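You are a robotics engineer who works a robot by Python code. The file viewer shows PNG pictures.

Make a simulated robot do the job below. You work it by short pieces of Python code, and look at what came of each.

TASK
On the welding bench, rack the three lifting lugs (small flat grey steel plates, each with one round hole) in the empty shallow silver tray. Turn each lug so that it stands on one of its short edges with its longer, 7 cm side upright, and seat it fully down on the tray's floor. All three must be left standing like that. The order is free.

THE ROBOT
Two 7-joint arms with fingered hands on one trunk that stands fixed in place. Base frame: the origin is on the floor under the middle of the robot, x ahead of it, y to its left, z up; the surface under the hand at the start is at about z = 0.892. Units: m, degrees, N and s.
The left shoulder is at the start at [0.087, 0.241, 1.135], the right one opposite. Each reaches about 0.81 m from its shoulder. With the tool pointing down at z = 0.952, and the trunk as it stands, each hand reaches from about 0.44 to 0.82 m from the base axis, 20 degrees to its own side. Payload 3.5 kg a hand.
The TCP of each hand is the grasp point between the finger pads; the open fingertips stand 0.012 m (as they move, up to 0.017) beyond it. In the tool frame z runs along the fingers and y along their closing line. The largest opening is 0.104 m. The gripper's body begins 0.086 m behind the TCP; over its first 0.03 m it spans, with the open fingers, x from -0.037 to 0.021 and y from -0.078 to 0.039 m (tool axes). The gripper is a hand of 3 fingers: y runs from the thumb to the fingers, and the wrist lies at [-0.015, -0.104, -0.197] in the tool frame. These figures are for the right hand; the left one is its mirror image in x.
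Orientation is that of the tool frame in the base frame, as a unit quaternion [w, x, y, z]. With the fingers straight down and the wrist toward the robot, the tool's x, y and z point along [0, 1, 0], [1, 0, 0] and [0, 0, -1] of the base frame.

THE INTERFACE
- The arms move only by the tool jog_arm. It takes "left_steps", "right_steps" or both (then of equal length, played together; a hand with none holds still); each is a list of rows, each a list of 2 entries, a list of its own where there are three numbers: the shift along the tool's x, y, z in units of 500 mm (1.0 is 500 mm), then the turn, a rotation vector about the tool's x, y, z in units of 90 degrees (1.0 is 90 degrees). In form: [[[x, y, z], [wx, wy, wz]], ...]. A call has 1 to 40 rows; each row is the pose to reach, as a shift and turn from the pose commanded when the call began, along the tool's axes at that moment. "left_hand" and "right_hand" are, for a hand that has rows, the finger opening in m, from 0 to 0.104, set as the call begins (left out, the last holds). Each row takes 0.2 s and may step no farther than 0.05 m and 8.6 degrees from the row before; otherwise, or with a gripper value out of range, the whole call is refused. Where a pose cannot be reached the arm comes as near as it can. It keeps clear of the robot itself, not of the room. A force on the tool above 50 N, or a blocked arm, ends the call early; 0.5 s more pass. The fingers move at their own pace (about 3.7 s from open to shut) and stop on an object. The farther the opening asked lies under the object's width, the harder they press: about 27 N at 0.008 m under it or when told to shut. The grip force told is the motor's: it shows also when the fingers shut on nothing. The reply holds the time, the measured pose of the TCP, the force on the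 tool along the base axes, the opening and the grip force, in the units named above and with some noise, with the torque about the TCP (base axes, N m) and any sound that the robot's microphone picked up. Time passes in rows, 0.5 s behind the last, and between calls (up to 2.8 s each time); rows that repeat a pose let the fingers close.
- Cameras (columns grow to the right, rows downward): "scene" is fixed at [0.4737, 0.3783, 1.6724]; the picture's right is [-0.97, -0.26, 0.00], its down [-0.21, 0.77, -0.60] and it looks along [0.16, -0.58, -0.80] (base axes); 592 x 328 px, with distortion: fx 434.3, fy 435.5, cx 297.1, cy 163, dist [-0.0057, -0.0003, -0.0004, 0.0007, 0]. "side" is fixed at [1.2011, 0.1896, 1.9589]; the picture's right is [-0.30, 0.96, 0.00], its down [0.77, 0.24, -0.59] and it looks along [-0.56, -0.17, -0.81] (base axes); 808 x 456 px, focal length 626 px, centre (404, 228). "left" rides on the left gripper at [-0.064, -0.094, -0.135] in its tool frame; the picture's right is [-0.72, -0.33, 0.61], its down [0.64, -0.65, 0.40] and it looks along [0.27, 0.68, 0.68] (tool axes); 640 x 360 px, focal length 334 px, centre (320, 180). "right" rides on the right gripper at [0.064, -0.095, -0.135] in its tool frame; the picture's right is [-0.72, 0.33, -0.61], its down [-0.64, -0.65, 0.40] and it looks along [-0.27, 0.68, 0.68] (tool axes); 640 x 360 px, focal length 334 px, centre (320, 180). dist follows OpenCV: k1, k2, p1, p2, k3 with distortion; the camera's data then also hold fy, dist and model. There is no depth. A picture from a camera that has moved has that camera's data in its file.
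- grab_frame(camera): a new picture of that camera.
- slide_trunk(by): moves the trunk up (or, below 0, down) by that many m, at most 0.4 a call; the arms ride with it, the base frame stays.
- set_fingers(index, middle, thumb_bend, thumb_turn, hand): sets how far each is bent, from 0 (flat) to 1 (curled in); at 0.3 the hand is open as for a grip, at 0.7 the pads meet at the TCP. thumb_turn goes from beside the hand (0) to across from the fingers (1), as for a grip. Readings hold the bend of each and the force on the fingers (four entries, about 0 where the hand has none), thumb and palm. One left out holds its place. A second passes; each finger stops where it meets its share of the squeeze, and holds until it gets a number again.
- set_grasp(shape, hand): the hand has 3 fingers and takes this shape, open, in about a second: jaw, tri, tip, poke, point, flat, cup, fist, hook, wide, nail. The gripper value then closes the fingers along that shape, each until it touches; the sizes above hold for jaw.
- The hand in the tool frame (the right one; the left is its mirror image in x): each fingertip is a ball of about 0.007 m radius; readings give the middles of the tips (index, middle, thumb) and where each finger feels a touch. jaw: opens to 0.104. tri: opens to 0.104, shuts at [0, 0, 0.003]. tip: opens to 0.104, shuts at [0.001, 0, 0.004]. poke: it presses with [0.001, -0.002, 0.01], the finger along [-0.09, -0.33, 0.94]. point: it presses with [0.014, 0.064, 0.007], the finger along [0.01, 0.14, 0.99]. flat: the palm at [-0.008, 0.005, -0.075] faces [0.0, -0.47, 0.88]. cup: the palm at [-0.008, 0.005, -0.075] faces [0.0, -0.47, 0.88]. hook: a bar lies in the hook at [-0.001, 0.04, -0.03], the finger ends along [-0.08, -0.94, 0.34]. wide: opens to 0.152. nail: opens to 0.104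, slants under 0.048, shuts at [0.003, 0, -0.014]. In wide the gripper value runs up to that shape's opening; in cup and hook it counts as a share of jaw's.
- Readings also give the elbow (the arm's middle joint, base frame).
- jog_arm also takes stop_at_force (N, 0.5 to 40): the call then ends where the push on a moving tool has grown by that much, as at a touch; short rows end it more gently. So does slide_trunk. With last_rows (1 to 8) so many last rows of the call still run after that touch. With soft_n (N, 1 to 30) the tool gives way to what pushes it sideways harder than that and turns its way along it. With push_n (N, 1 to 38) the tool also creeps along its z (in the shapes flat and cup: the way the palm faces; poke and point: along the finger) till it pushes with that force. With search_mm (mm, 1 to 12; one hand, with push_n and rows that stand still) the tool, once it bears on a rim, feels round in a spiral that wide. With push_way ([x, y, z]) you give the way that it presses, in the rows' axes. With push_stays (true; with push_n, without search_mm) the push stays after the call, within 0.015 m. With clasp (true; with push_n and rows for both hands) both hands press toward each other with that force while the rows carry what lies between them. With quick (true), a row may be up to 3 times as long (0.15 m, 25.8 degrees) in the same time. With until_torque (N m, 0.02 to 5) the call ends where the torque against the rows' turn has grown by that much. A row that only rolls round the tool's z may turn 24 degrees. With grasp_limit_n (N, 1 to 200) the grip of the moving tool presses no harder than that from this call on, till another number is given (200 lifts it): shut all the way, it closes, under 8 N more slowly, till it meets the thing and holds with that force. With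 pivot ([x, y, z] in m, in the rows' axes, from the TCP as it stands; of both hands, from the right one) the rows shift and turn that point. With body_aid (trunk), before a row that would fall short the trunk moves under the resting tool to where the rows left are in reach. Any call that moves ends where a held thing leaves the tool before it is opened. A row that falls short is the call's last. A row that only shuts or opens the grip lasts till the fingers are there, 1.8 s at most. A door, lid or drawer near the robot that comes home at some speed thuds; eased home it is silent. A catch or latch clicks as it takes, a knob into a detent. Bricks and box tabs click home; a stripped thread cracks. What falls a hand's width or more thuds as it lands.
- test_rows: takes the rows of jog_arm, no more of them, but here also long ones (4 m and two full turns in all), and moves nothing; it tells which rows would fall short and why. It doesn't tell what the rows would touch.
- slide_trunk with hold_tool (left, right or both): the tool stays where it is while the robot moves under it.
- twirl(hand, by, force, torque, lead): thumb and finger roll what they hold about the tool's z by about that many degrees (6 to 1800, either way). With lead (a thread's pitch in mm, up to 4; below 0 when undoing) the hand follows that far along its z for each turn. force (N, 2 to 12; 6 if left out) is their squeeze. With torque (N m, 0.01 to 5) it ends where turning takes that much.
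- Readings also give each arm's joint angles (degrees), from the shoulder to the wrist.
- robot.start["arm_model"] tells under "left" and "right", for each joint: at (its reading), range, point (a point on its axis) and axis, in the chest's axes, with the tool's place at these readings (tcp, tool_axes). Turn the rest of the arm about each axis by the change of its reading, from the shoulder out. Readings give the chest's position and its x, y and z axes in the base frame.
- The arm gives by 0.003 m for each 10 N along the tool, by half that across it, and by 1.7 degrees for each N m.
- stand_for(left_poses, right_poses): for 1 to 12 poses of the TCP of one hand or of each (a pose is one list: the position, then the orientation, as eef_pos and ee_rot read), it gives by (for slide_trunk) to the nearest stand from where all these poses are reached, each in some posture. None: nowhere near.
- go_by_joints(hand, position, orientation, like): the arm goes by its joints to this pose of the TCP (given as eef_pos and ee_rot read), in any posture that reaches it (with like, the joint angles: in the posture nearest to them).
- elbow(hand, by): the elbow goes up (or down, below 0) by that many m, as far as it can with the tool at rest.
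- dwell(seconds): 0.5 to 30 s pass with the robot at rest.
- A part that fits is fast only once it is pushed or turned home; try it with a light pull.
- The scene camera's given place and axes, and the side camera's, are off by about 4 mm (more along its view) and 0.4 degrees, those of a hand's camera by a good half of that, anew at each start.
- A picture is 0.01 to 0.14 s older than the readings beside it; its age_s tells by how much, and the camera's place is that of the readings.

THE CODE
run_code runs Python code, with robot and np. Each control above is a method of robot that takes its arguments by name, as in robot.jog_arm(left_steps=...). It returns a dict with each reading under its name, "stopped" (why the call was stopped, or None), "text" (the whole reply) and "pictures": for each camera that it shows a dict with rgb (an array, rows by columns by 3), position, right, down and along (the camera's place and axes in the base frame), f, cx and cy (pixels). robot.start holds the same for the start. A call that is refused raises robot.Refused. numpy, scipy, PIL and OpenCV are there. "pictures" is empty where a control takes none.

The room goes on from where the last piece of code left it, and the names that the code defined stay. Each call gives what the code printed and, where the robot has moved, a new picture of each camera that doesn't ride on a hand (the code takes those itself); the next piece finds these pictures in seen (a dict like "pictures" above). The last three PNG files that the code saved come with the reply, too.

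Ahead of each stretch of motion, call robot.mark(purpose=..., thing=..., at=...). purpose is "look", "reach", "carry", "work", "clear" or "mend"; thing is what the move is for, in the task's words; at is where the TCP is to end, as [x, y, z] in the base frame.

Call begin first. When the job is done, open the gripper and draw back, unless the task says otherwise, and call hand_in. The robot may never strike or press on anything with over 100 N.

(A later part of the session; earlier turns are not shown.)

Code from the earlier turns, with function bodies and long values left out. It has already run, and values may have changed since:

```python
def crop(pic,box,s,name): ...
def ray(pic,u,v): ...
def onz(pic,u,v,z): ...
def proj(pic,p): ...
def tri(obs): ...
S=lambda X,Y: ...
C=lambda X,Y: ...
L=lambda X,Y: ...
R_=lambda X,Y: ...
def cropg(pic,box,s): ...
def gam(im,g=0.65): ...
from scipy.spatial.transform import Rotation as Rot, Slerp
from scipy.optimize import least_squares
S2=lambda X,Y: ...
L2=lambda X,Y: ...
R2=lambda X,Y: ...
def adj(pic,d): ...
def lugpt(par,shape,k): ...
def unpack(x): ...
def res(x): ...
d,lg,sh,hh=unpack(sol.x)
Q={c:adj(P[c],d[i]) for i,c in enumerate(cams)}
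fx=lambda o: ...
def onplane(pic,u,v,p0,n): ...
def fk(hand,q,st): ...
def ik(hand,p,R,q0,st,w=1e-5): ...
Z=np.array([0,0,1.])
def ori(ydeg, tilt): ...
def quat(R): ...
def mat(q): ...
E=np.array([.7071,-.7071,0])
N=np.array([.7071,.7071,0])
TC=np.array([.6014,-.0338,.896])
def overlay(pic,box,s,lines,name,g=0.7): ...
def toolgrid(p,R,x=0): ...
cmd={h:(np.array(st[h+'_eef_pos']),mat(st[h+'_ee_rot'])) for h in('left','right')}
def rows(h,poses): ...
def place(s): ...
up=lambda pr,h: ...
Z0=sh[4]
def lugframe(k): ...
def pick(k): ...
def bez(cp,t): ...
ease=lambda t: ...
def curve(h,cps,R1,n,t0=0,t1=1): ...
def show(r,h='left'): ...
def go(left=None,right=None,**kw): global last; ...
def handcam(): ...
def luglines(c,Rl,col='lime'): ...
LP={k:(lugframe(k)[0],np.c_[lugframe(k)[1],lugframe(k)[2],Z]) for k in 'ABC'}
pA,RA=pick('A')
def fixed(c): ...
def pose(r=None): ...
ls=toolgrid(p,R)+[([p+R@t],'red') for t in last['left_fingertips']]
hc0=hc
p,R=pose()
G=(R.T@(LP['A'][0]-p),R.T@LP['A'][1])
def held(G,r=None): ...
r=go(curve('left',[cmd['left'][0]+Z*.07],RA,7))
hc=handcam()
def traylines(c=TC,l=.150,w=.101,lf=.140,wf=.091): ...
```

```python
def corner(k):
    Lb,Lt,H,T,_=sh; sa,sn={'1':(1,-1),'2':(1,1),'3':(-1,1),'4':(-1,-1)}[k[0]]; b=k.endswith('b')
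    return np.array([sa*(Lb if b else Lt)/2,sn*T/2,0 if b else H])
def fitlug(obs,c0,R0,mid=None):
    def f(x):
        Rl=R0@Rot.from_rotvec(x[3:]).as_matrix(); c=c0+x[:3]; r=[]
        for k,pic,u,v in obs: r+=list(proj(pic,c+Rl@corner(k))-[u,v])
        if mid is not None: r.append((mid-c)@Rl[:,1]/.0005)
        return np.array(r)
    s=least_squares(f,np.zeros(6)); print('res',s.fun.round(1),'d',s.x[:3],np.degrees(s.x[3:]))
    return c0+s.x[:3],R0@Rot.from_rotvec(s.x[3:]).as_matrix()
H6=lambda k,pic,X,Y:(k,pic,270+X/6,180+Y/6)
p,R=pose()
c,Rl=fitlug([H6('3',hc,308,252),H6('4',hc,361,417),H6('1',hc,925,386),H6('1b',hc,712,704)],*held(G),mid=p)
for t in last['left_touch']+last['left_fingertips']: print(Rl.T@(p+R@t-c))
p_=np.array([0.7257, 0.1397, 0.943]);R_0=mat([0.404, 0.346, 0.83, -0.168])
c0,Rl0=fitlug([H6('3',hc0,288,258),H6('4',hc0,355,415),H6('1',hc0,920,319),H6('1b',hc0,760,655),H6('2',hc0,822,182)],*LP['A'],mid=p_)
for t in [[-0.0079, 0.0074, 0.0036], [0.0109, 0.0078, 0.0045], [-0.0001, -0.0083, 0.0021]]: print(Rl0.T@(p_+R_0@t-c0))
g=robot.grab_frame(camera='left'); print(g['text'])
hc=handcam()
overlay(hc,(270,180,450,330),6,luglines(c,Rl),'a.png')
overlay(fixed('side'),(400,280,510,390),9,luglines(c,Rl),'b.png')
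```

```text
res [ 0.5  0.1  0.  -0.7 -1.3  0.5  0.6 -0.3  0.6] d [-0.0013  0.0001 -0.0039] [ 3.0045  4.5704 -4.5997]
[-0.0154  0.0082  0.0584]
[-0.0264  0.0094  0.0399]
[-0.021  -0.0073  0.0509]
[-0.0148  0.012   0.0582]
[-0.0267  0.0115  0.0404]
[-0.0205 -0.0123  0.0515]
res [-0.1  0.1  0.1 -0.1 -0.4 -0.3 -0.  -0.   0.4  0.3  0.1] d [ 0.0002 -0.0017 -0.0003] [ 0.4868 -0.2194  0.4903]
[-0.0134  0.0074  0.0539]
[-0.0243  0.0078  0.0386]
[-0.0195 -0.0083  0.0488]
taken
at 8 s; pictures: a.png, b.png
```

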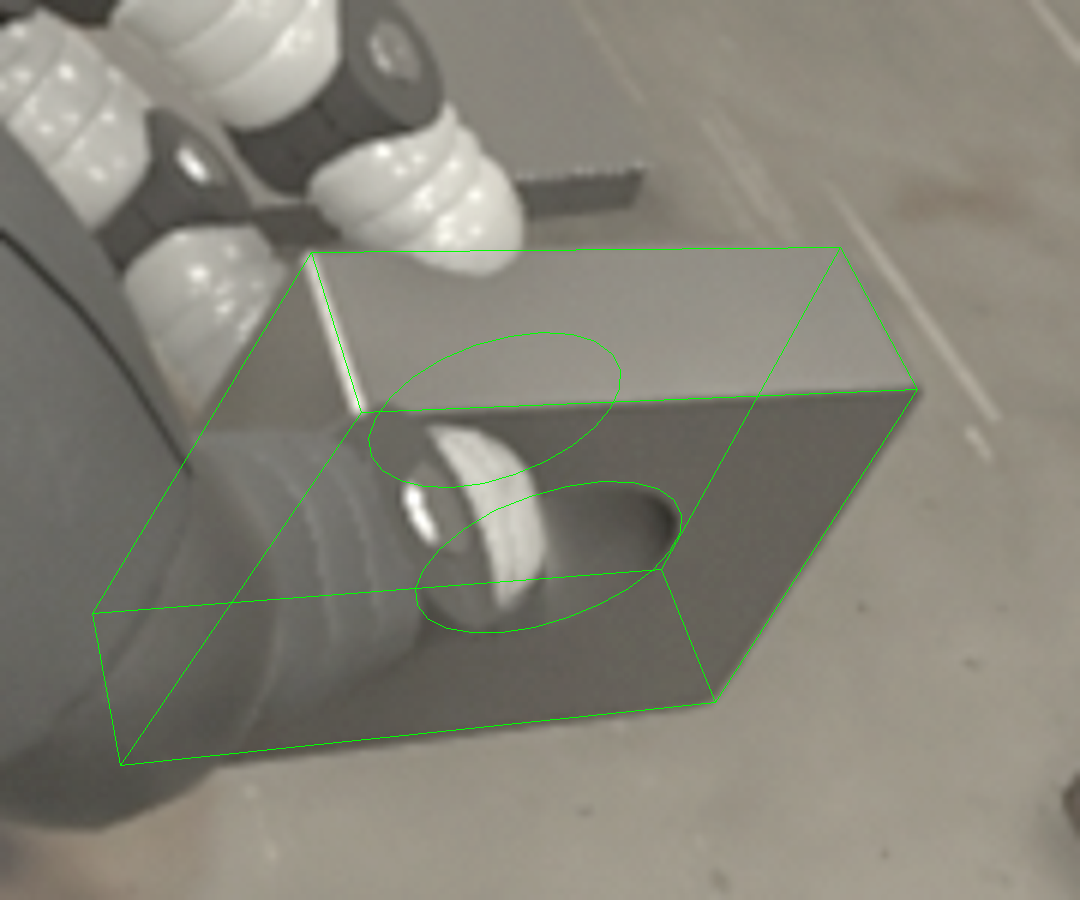

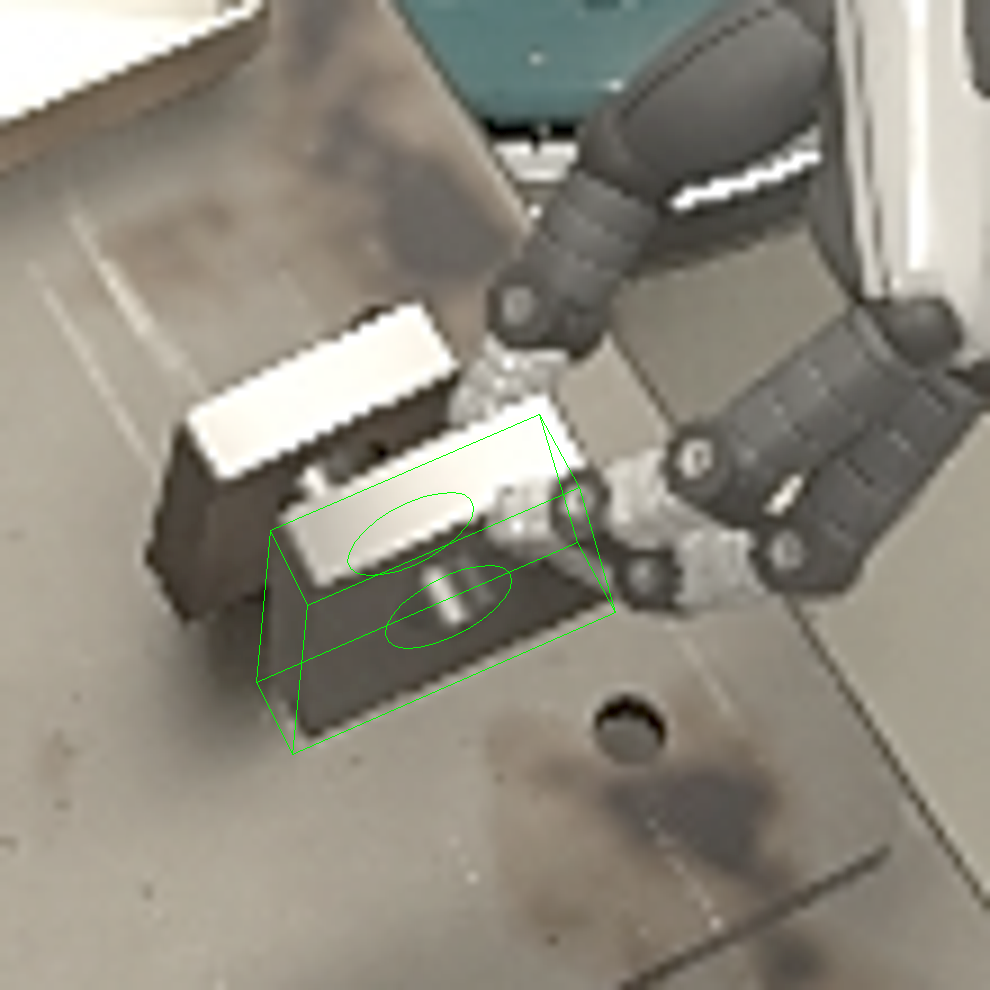

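```python
G=(R.T@(c-p),R.T@Rl)
def toolfor(G,c,Rl):
    R=Rl@G[1].T; return c-R@G[0],R
pd,Rd=toolfor(G,*LP['A'])
robot.mark(purpose='mend',thing='first lifting lug',at=list(pd))
r=go(curve('left',[pd+Z*.004],Rd,7))
r=go(curve('left',[pd-Z*.004],Rd,6),stop_at_force=4)
print(r['left_touch'],pd)
hc=handcam()
overlay(hc,(270,180,450,330),6,luglines(*held(G))+luglines(*LP['A'],'red'),'a.png')
```

```text
t 10.1 stopped None
  eef_pos [0.7238, 0.1431, 0.9532]
  ft_force [-1.5, 0.5, 4.0]
  ft_torque [-0.09, -0.13, 0.05]
  finger_gap 0.0062
  gripper_force 27.4
  finger forces [15.5, 20.5, 0.1, 0.0, 20.6, 0.0]
  fingertips [[-0.0085, -0.0007, 0.0004], [0.0089, 0.0172, 0.0063], [-0.0007, -0.0066, 0.0003]]
  joint angles [60.4, 23.8, -43.2, 89.5, 9.1, -64.2, 114.8]
  err [-0.001  -0.0002  0.004 ] [-0.32 -0.47 -0.22] chest [0.0669, 0.0, 1.1383]
t 11.1 stopped stopped in row 3 (left hand): the force on the tool changed by as much as was asked; the commanded pose now lies on the row's line, as far along as the tool got
  eef_pos [0.7245, 0.1428, 0.9549]
  ft_force [-1.6, -0.5, 1.2]
  ft_torque [-0.06, 0.01, 0.03]
  finger_gap 0.0036
  gripper_force 26.8
  finger forces [0.0, 18.7, 0.0, 0.1, 27.9, 0.1]
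  fingertips [[-0.0069, -0.0026, 0.0002], [0.0054, 0.0171, 0.0071], [0.0019, -0.0068, 0.0015]]
  joint angles [60.5, 23.6, -42.9, 89.7, 9.1, -64.3, 114.7]
  err [0. 0. 0.] [0. 0. 0.] chest [0.0668, -0.0003, 1.1382]
[None, [0.0044, 0.0126, 0.0054], [0.0008, -0.0031, 0.0021]] [0.7248 0.1433 0.9452]
at 11 s; pictures: scene, side, a.png
```

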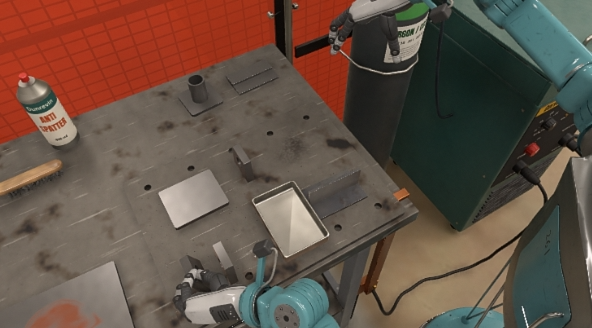

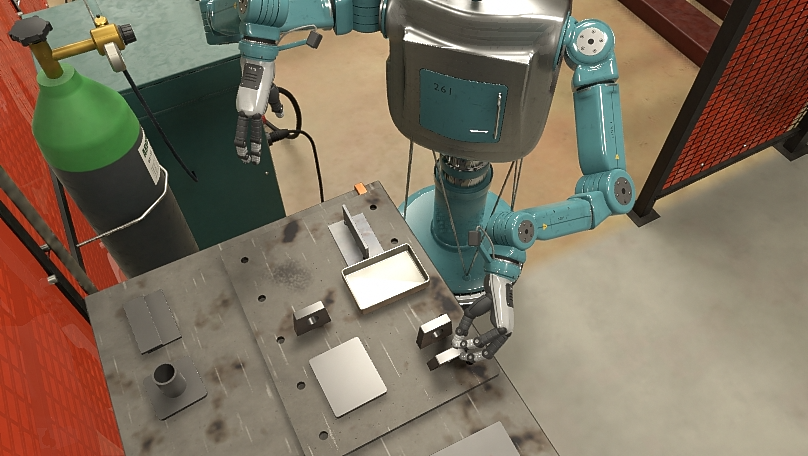

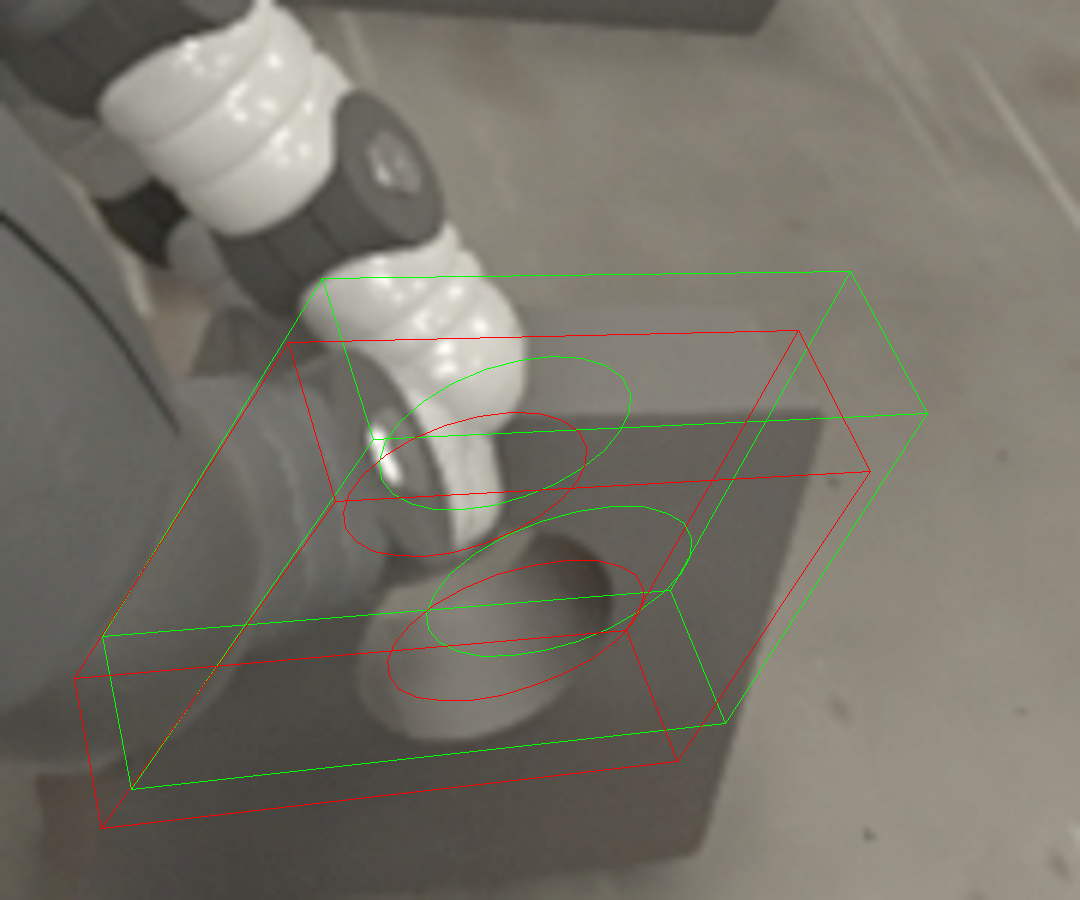

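```python
sd=fixed('side'); sc=fixed('scene')
overlay(hc,(250,200,430,360),6,[],'a.png',.6)
overlay(sd,(410,310,490,390),12,[],'b.png',.6)
overlay(sc,(165,235,245,315),12,[],'c.png',.6)
```

```text
at 11 s; pictures: a.png, b.png, c.png
```

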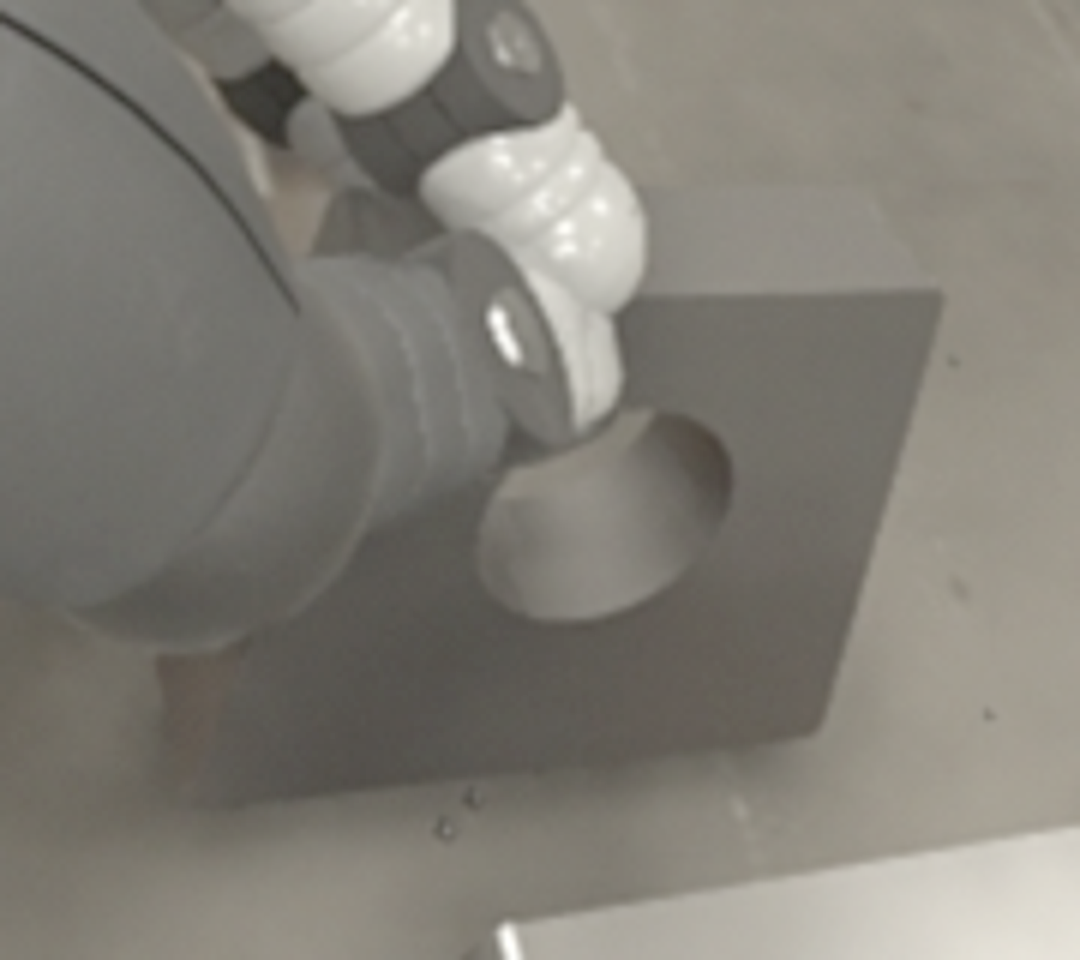

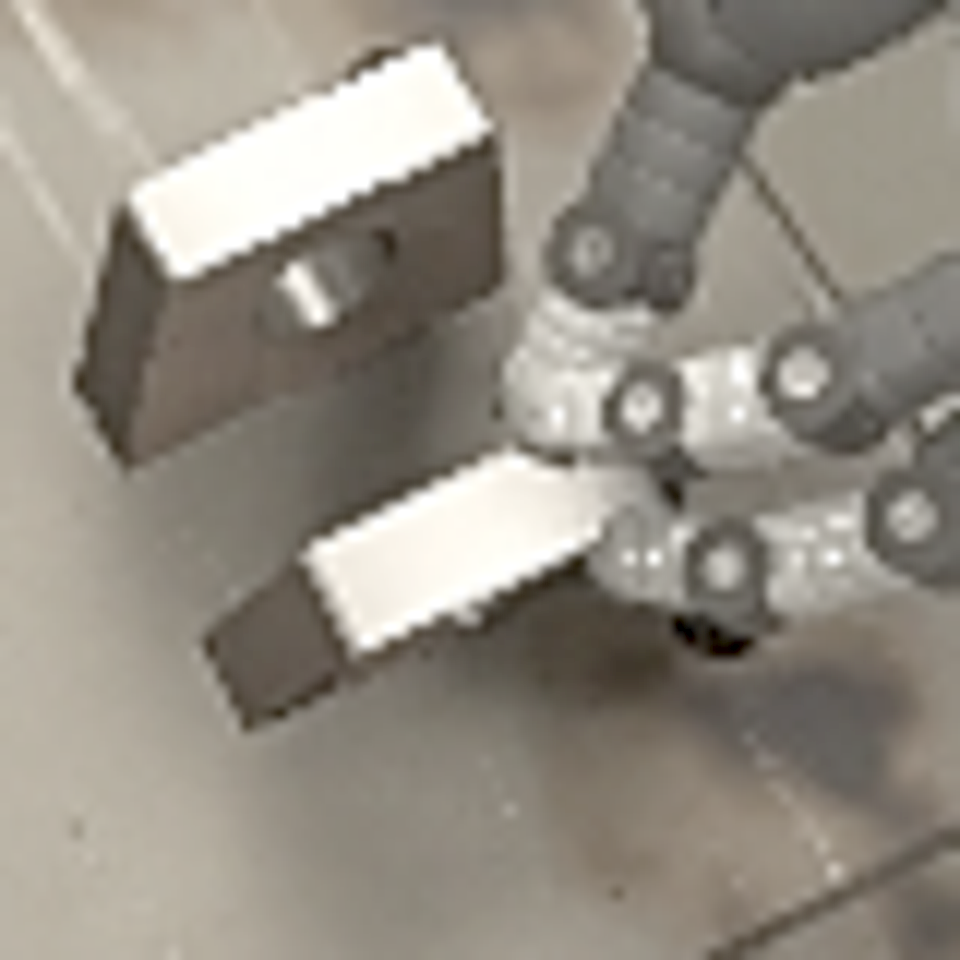

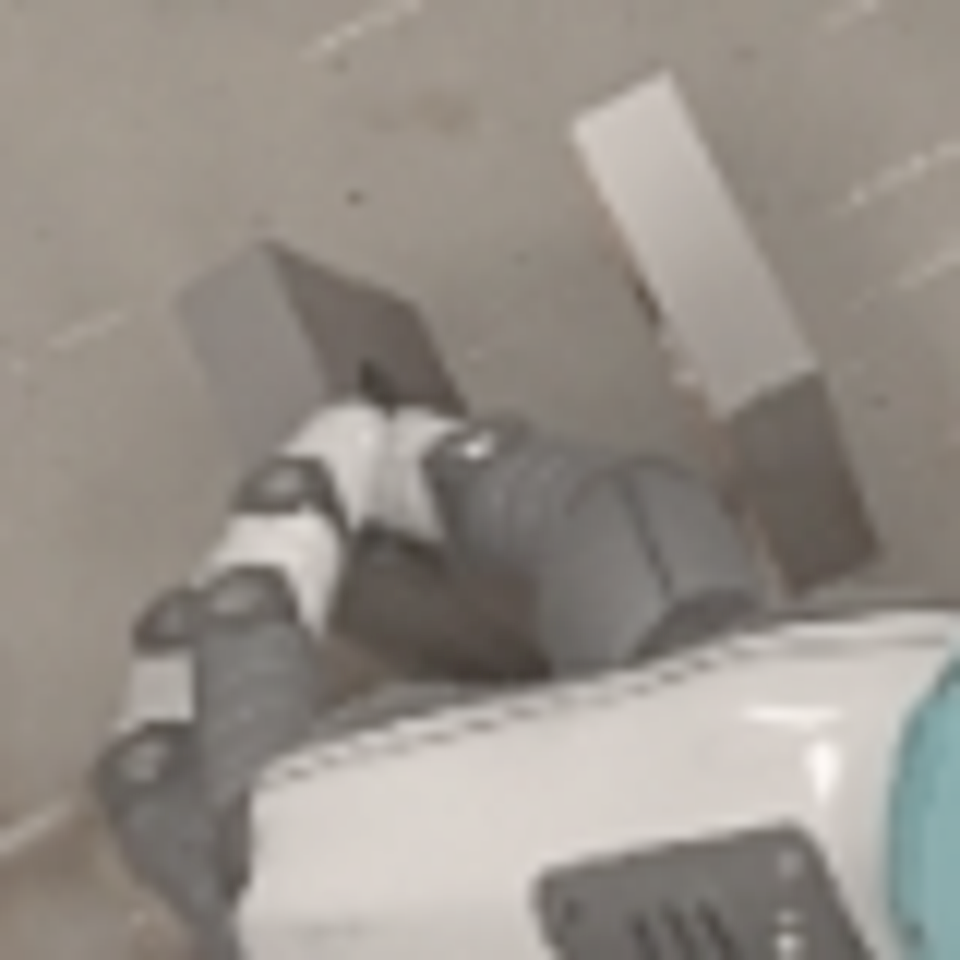

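```python
O=lambda pic,x0,y0,s:(lambda k,X,Y:(k,pic,x0+X/s,y0+Y/s))
h_,s_,c_=O(hc,250,200,6),O(sd,410,310,12),O(sc,165,235,12)
p,R=pose()
c,Rl=fitlug([h_('1',945,290),h_('2',868,186),h_('1b',820,737),h_('4b',185,808),h_('3',338,192),
 s_('1',297,552),s_('2',355,658),s_('1b',197,642),s_('2b',248,737),c_('1',265,238),c_('2',168,298),c_('1b',412,305)],*LP['A'])
for k in('1b','2b','3b','4b'): print(k,c+Rl@corner(k))
for t in last['left_touch'][1:]+last['left_fingertips']: print(Rl.T@(p+R@t-c), p+R@t)
print(Rl,last['left_bend'])
overlay(hc,(250,200,430,360),6,luglines(c,Rl),'a.png',.6)
```

```text
res [-0.1  0.9 -1.5  0.7 -0.3 -0.5  1.6 -0.5  0.4 -0.5  0.8 -0.5  0.2 -0.5  0.4 -1.   0.1 -0.5 -0.5 -0.6 -0.3 -0.4  0.3 -0.2] d [-0.0135 -0.0045  0.0047] [-16.3214   0.344   -0.9915]
1b [0.7452 0.0921 0.9002]
2b [0.7566 0.103  0.8956]
3b [0.7096 0.1521 0.8959]
4b [0.6982 0.1412 0.9005]
[-0.0161  0.0097  0.0544] [0.7341 0.1506 0.9476]
[-0.0155 -0.0067  0.0555] [0.7234 0.1395 0.9533]
[-0.0131 -0.0077  0.063 ] [0.726  0.1385 0.9607]
[-0.0156  0.0145  0.0537] [0.7377 0.1533 0.9455]
[-0.0163 -0.0103  0.0541] [0.7201 0.1374 0.9529]
[[ 0.6914  0.6927  0.2054]
 [-0.7225  0.6642  0.1919]
 [-0.0035 -0.2811  0.9597]] [0.73, 0.61, 0.68, 1.0]
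at 11 s; pictures: a.png
```

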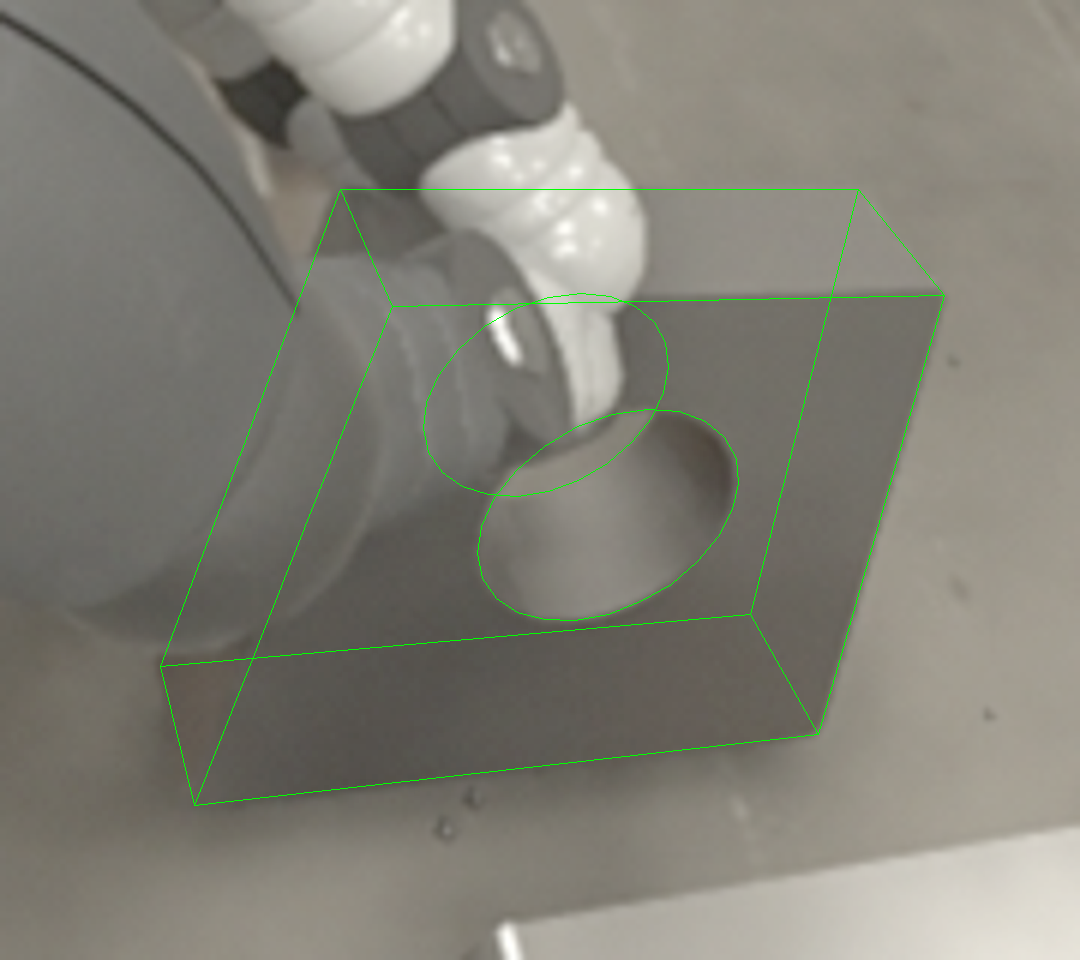

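```python
p,R=cmd['left']
robot.mark(purpose='mend',thing='first lifting lug',at=list(p-N*.011))
r=go(curve('left',[p-N*.011],R,4))
p,R=cmd['left']
r=go([(p,R),(p+Z*.0015,R),(p+Z*.003,R),(p+Z*.003,R)],left_hand=.024)
hc=handcam(); sd=fixed('side'); sc=fixed('scene')
cA=np.array([.7272,.1219,Z0]); RlA=Rot.from_euler('z',-46.2,degrees=True).as_matrix()
ls=luglines(cA,RlA)+luglines(*LP['B'])
overlay(hc,(270,200,470,360),6,ls,'a.png',.6)
overlay(sd,(410,310,490,390),12,ls,'b.png',.6)
overlay(sc,(165,235,245,315),12,ls,'c.png',.6)
```

```text
t 12.4 stopped None
  eef_pos [0.7165, 0.1349, 0.9549]
  ft_force [2.5, 1.0, 4.1]
  ft_torque [0.06, -0.13, -0.04]
  finger_gap 0.003
  gripper_force 26.8
  finger forces [0.0, 18.6, 0.1, 0.0, 27.7, 0.1]
  fingertips [[-0.0064, -0.0028, -0.0001], [0.0075, 0.0163, 0.006], [0.0016, -0.0085, 0.0021]]
  joint angles [59.8, 23.2, -43.1, 91.7, 7.9, -66.3, 115.4]
  err [-0.0002 -0.0001  0.    ] [ 0.36 -0.07  0.09] chest [0.0671, -0.0002, 1.1382]
t 15.0 stopped None
  eef_pos [0.7168, 0.1344, 0.955]
  ft_force [0.3, 0.2, -0.4]
  ft_torque [-0.01, -0.02, 0.01]
  finger_gap 0.0247
  gripper_force 0.0
  finger forces [0.0, 0.3, 0.0, 0.0, 0.0, 0.1]
  fingertips [[-0.0068, 0.019, 0.0036], [0.0107, 0.0208, 0.0034], [-0.0005, -0.0199, 0.0036]]
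  joint angles [60.3, 23.0, -43.2, 91.4, 8.4, -67.0, 114.8]
  err [ 0.0001 -0.0006 -0.0029] [0.67 0.63 0.2 ] chest [0.0673, -0.0001, 1.1382]
at 15 s; pictures: scene, side, a.png, b.png, c.png
```

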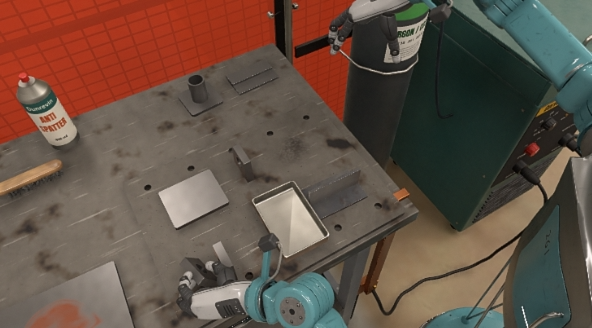

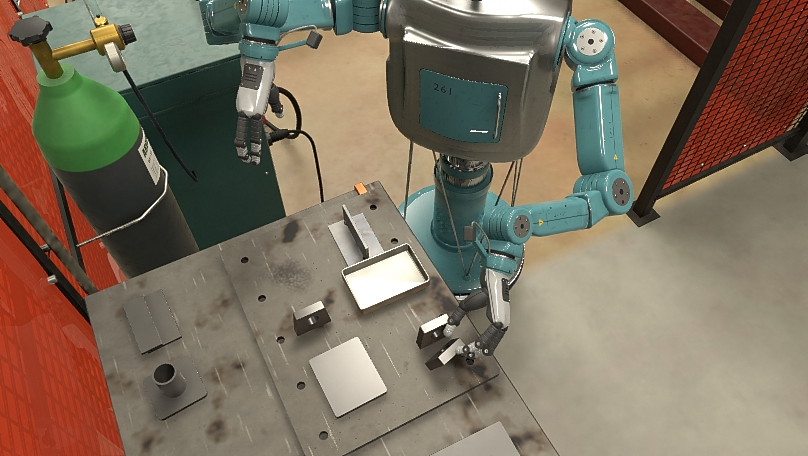

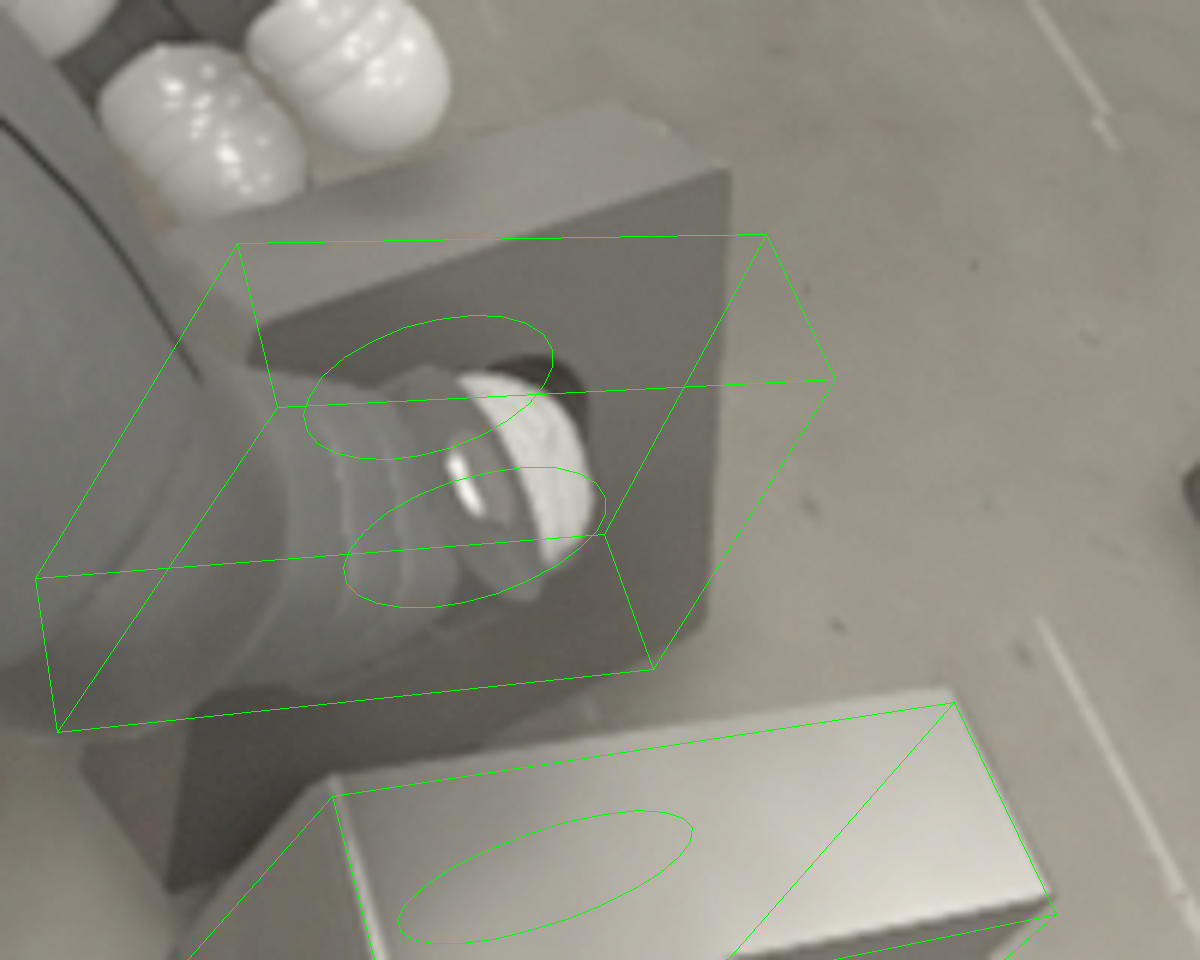

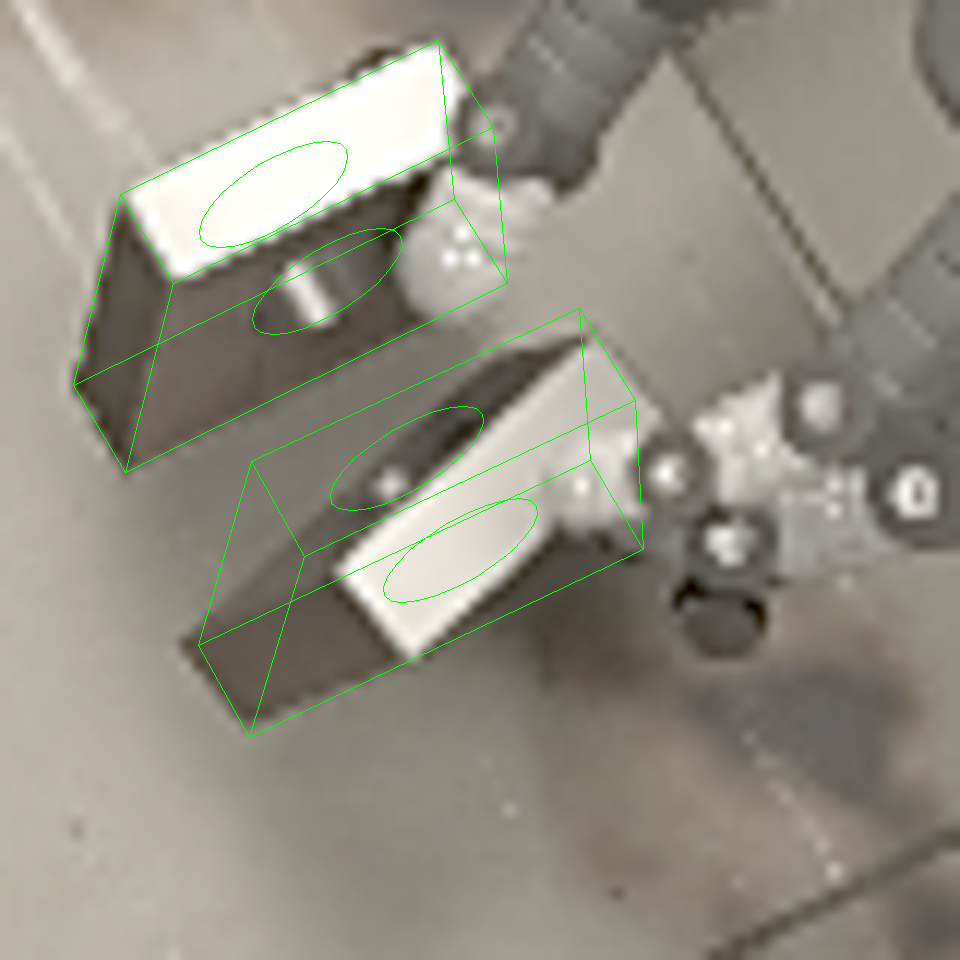

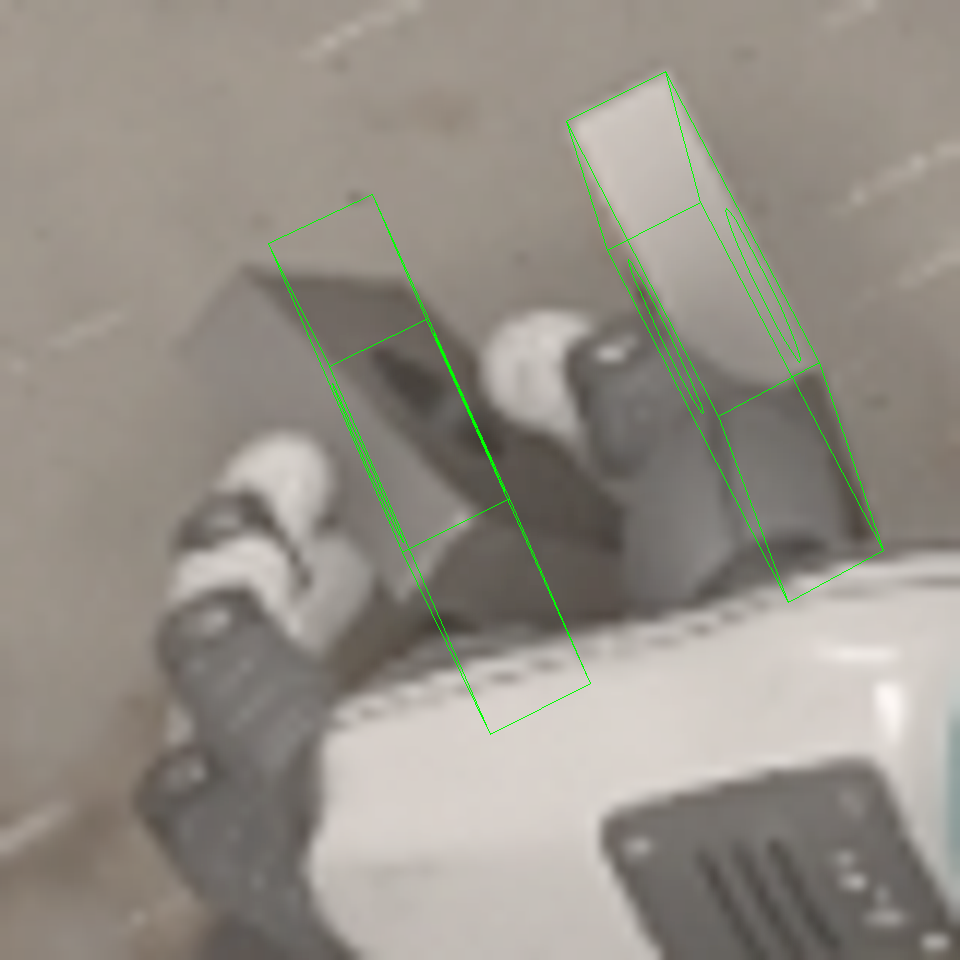

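```python
h_,s_,c_=O(hc,270,200,6),O(sd,410,310,12),O(sc,165,235,12)
p,R=pose()
c,Rl=fitlug([h_('1',733,167),h_('2',618,98),h_('1b',705,624),h_('4b',170,895),h_('3b',78,768),h_('3',157,238),h_('4',255,326),
 s_('1',332,570),s_('2',412,662),s_('1b',178,640),s_('2b',248,737),s_('4',590,335),c_('1',243,265),c_('1b',412,287)],c,Rl)
for k in('1b','2b','3b','4b','1','2','3','4'): print(k,c+Rl@corner(k),LP['B'][1].T@(c+Rl@corner(k)-LP['B'][0]))
for t in last['left_fingertips']: print(Rl.T@(p+R@t-c), LP['B'][1].T@(p+R@t-LP['B'][0]))
print(Rl,np.degrees(np.arccos(Rl[2,2])),np.degrees(np.arctan2(Rl[1,0],Rl[0,0])),last['left_bend'],last.get('left_touch'))
overlay(hc,(270,200,470,360),6,luglines(c,Rl),'a.png',.6)
print(last['text'])
```

```text
res [-0.6  0.8 -0.4  0.8 -0.   0.  -0.1 -1.1  1.1  0.2  0.4 -0.3  0.6  0.2  1.1 -0.3  0.4 -0.4  0.5 -0.2  0.4 -1.1  1.5 -0.6 -0.3  0.4 -0.7 -0.3] d [-0.0056 -0.0089  0.0001] [-7.6311 -6.2251 15.7414]
1b [0.7477 0.09   0.9016] [0.0411 0.0389 0.0082]
2b [0.7551 0.1031 0.8949] [0.0371 0.0534 0.0015]
3b [0.6958 0.1364 0.8947] [-0.0284  0.0353  0.0013]
4b [0.6885 0.1233 0.9013] [-0.0244  0.0209  0.008 ]
1 [0.7533 0.114  0.9548] [0.0282 0.0599 0.0614]
2 [0.7607 0.1271 0.9481] [0.0242 0.0744 0.0547]
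3 [0.7131 0.1539 0.9479] [-0.0284  0.0599  0.0545]
4 [0.7057 0.1408 0.9546] [-0.0245  0.0454  0.0612]
[-0.004   0.0064  0.0679] [-0.0067  0.0683  0.0642]
[-0.0136  0.015   0.0559] [-0.0166  0.0686  0.0497]
[-0.0153 -0.0268  0.0499] [-0.0075  0.029   0.0611]
[[ 0.8716  0.4491  0.1964]
 [-0.4901  0.7954  0.3564]
 [ 0.0038 -0.407   0.9134]] 24.014683220862747 -29.350008223597154 [0.61, 0.59, 0.61, 1.0] None
clock: 15.0
left_eef_pos: [0.7168, 0.1344, 0.955]
left_ee_rot: [0.432, 0.295, 0.831, -0.187]
left_ft_force: [0.3, 0.2, -0.4]
left_ft_torque: [-0.01, -0.02, 0.01]
left_finger_gap: 0.0247
left_gripper_force: 0.0
left_shape: jaw
left_bend: [0.61, 0.59, 0.61, 1.0]
left_finger forces: [0.0, 0.3, 0.0, 0.0, 0.0, 0.1]
left_fingertips: [[-0.0068, 0.019, 0.0036], [0.0107, 0.0208, 0.0034], [-0.0005, -0.0199, 0.0036]]
left_joint angles: [60.3, 23.0, -43.2, 91.4, 8.4, -67.0, 114.8]
left_elbow: [0.3191, 0.3389, 0.9659]
right_eef_pos: [0.5191, -0.28, 1.1442]
right_ee_rot: [0.001, 0.708, 0.707, 0.001]
right_ft_force: [1.2, -0.2, -0.2]
right_ft_torque: [0.01, -0.02, 0.01]
right_finger_gap: 0.1038
right_gripper_force: 0.1
right_shape: jaw
right_bend: [0.3, 0.3, 0.3, 0.97]
right_finger forces: [0.1, 0.0, 0.0, 0.0, 0.0, 0.0]
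right_fingertips: [[0.0057, 0.0582, 0.0029], [-0.0109, 0.0596, 0.0042], [0.0006, -0.059, 0.0018]]
right_joint angles: [108.7, 55.0, -58.4, 107.1, 76.4, -101.3, 46.1]
right_elbow: [0.2752, -0.4732, 1.1778]
left joints allow a turn about the tool's z of: [160.0, -120.0]
trunk travel left (down, up): [-0.233, 0.521]
chest position: [0.0673, -0.0001, 1.1382]
chest axes: [[0.9823, 0.0, -0.1874], [0.0, 1.0, -0.0001], [0.1874, 0.0001, 0.9823]]
at 15 s; pictures: a.png
```

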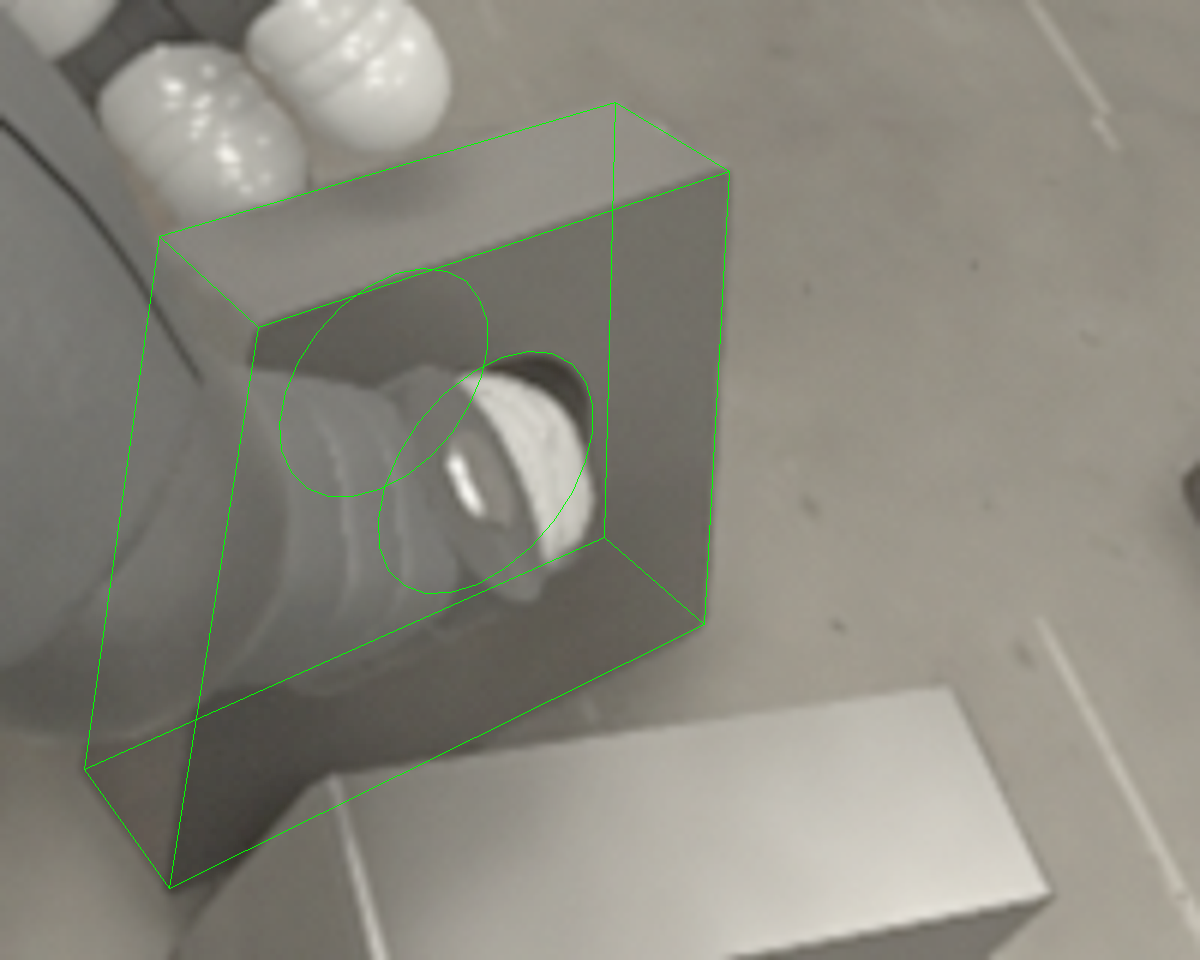

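```python
def grasp_in_lug(th=52,a=-.0145,h=.042,tx=3):
    Rg=ori(90,th)@Rot.from_euler('x',-tx,degrees=True).as_matrix()
    pg=np.array([a,0,h])-Rg@[0,-.0127,.002]; pg[1]=-(Rg@[0,0,.003])[1]
    return pg,Rg
pg,Rg=grasp_in_lug()
for t in [[-0.0077, 0.0122, 0.0043], [0.0105, 0.0121, 0.0038], [-0.0001, -0.0127, 0.002]]: print(pg+Rg@t)
piv=c+Rl@[0,sh[3]/2,0]; Rl2=Rl@Rot.from_euler('x',4,degrees=True).as_matrix(); c2=piv-Rl2@[0,sh[3]/2,0]
print('lean',np.degrees(np.arccos(Rl2[2,2])))
p1,R1=c2+Rl2@pg,Rl2@Rg
p,R=pose(); cmd['left']=(p,R)
tips=np.array(last['left_fingertips']); m=tips[1]
sl=Slerp([0,1],Rot.from_matrix([R,R1])); path=[]
for t in np.arange(1,13)/12:
    Rt=sl(ease(t/.65)).as_matrix(); s=ease((t-.3)/.7); s2=ease(t/.6)
    a0=Rl.T@(p+R@m-c); a1=Rl.T@(p1+R1@m-c); a=a0+(a1-a0)*[s,s,s]
    pt=c+Rl@a-Rt@m; path.append((pt,Rt))
    print([ (Rl.T@(pt+Rt@x-c)*1000).round(1) for x in tips],'thumbIP in B',(LP['B'][1].T@(pt+Rt@[0,-.032,-.017]-LP['B'][0])*1000).round())
print(np.degrees(Rot.from_matrix(R1@R.T).magnitude()),ik('left',p1,R1,np.array(last['left_joint angles']),last))
print(robot.test_rows(left_steps=rows('left',path))['text'])
print([ (p1+R1@x) for x in tips])
print(robot.test_rows(left_steps=[[[0,0,0],[0,0,0]]])['text'],[ (p+R@x) for x in tips])
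```

```text
[-0.009   0.0123  0.0475]
[-0.0206  0.0121  0.0334]
[-0.0144 -0.0127  0.0421]
lean 20.014894040344338
[array([-3.9,  6.9, 68.1]), array([-13.6,  15. ,  55.9]), array([-14.4, -26.9,  50.8])] thumbIP in B [-23.  17.  74.]
[array([-3.6,  7.6, 68.4]), array([-13.6,  15. ,  55.9]), array([-13.1, -27.1,  52.1])] thumbIP in B [-21.  18.  76.]
[array([-3.4,  8.4, 68.6]), array([-13.6,  15. ,  55.9]), array([-11.6, -27.1,  53.7])] thumbIP in B [-20.  18.  78.]
[array([-3.3,  9.4, 68.3]), array([-13.8,  15.1,  55.4]), array([-10.1, -27. ,  54.8])] thumbIP in B [-18.  19.  79.]
[array([-3.9, 10.7, 66.5]), array([-14.6,  15.4,  53.4]), array([ -9.2, -26.5,  54.5])] thumbIP in B [-17.  20.  80.]
[array([-4.6, 12. , 64.1]), array([-15.5,  15.8,  50.8]), array([ -8.6, -25.8,  53.4])] thumbIP in B [-16.  21.  79.]
[array([-5.6, 13.2, 61.2]), array([-16.6,  16.3,  47.8]), array([ -8.5, -25. ,  51.6])] thumbIP in B [-15.  21.  77.]
[array([-6.7, 14.1, 58.1]), array([-17.7,  16.8,  44.6]), array([ -9. , -24.3,  49.2])] thumbIP in B [-15.  20.  75.]
[array([-7.9, 14.6, 55. ]), array([-18.9,  17.3,  41.5]), array([-10.1, -23.8,  46. ])] thumbIP in B [-16.  19.  72.]
[array([-8.9, 15. , 52.1]), array([-19.9,  17.8,  38.7]), array([-11.2, -23.3,  43.2])] thumbIP in B [-17.  18.  69.]
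[array([-9.7, 15.4, 49.7]), array([-20.8,  18.1,  36.3]), array([-12. , -22.9,  40.8])] thumbIP in B [-18.  17.  67.]
[array([-10.4,  15.7,  48. ]), array([-21.4,  18.4,  34.6]), array([-12.6, -22.6,  39.1])] thumbIP in B [-18.  17.  65.]
20.306854935605624 (array([ 62.5543,  15.9102, -39.4958,  85.6702,  10.5595, -81.467 , 123.9408]), np.float64(7.662974531270645e-07))
every row is in reach
left fingertips at the last pose, as now bent (base frame): [[0.729, 0.148, 0.937], [0.718, 0.151, 0.923], [0.707, 0.116, 0.945]]
[array([0.7292, 0.1478, 0.9356]), array([0.7182, 0.1506, 0.9221]), array([0.7083, 0.1153, 0.943 ])]
every row is in reach
left fingertips at the last pose, as now bent (base frame): [[0.734, 0.145, 0.958], [0.728, 0.152, 0.944], [0.705, 0.118, 0.956]] [array([0.7345, 0.1445, 0.9576]), array([0.7276, 0.1517, 0.9431]), array([0.7062, 0.1172, 0.9545])]
at 15 s; pictures: scene, side
```

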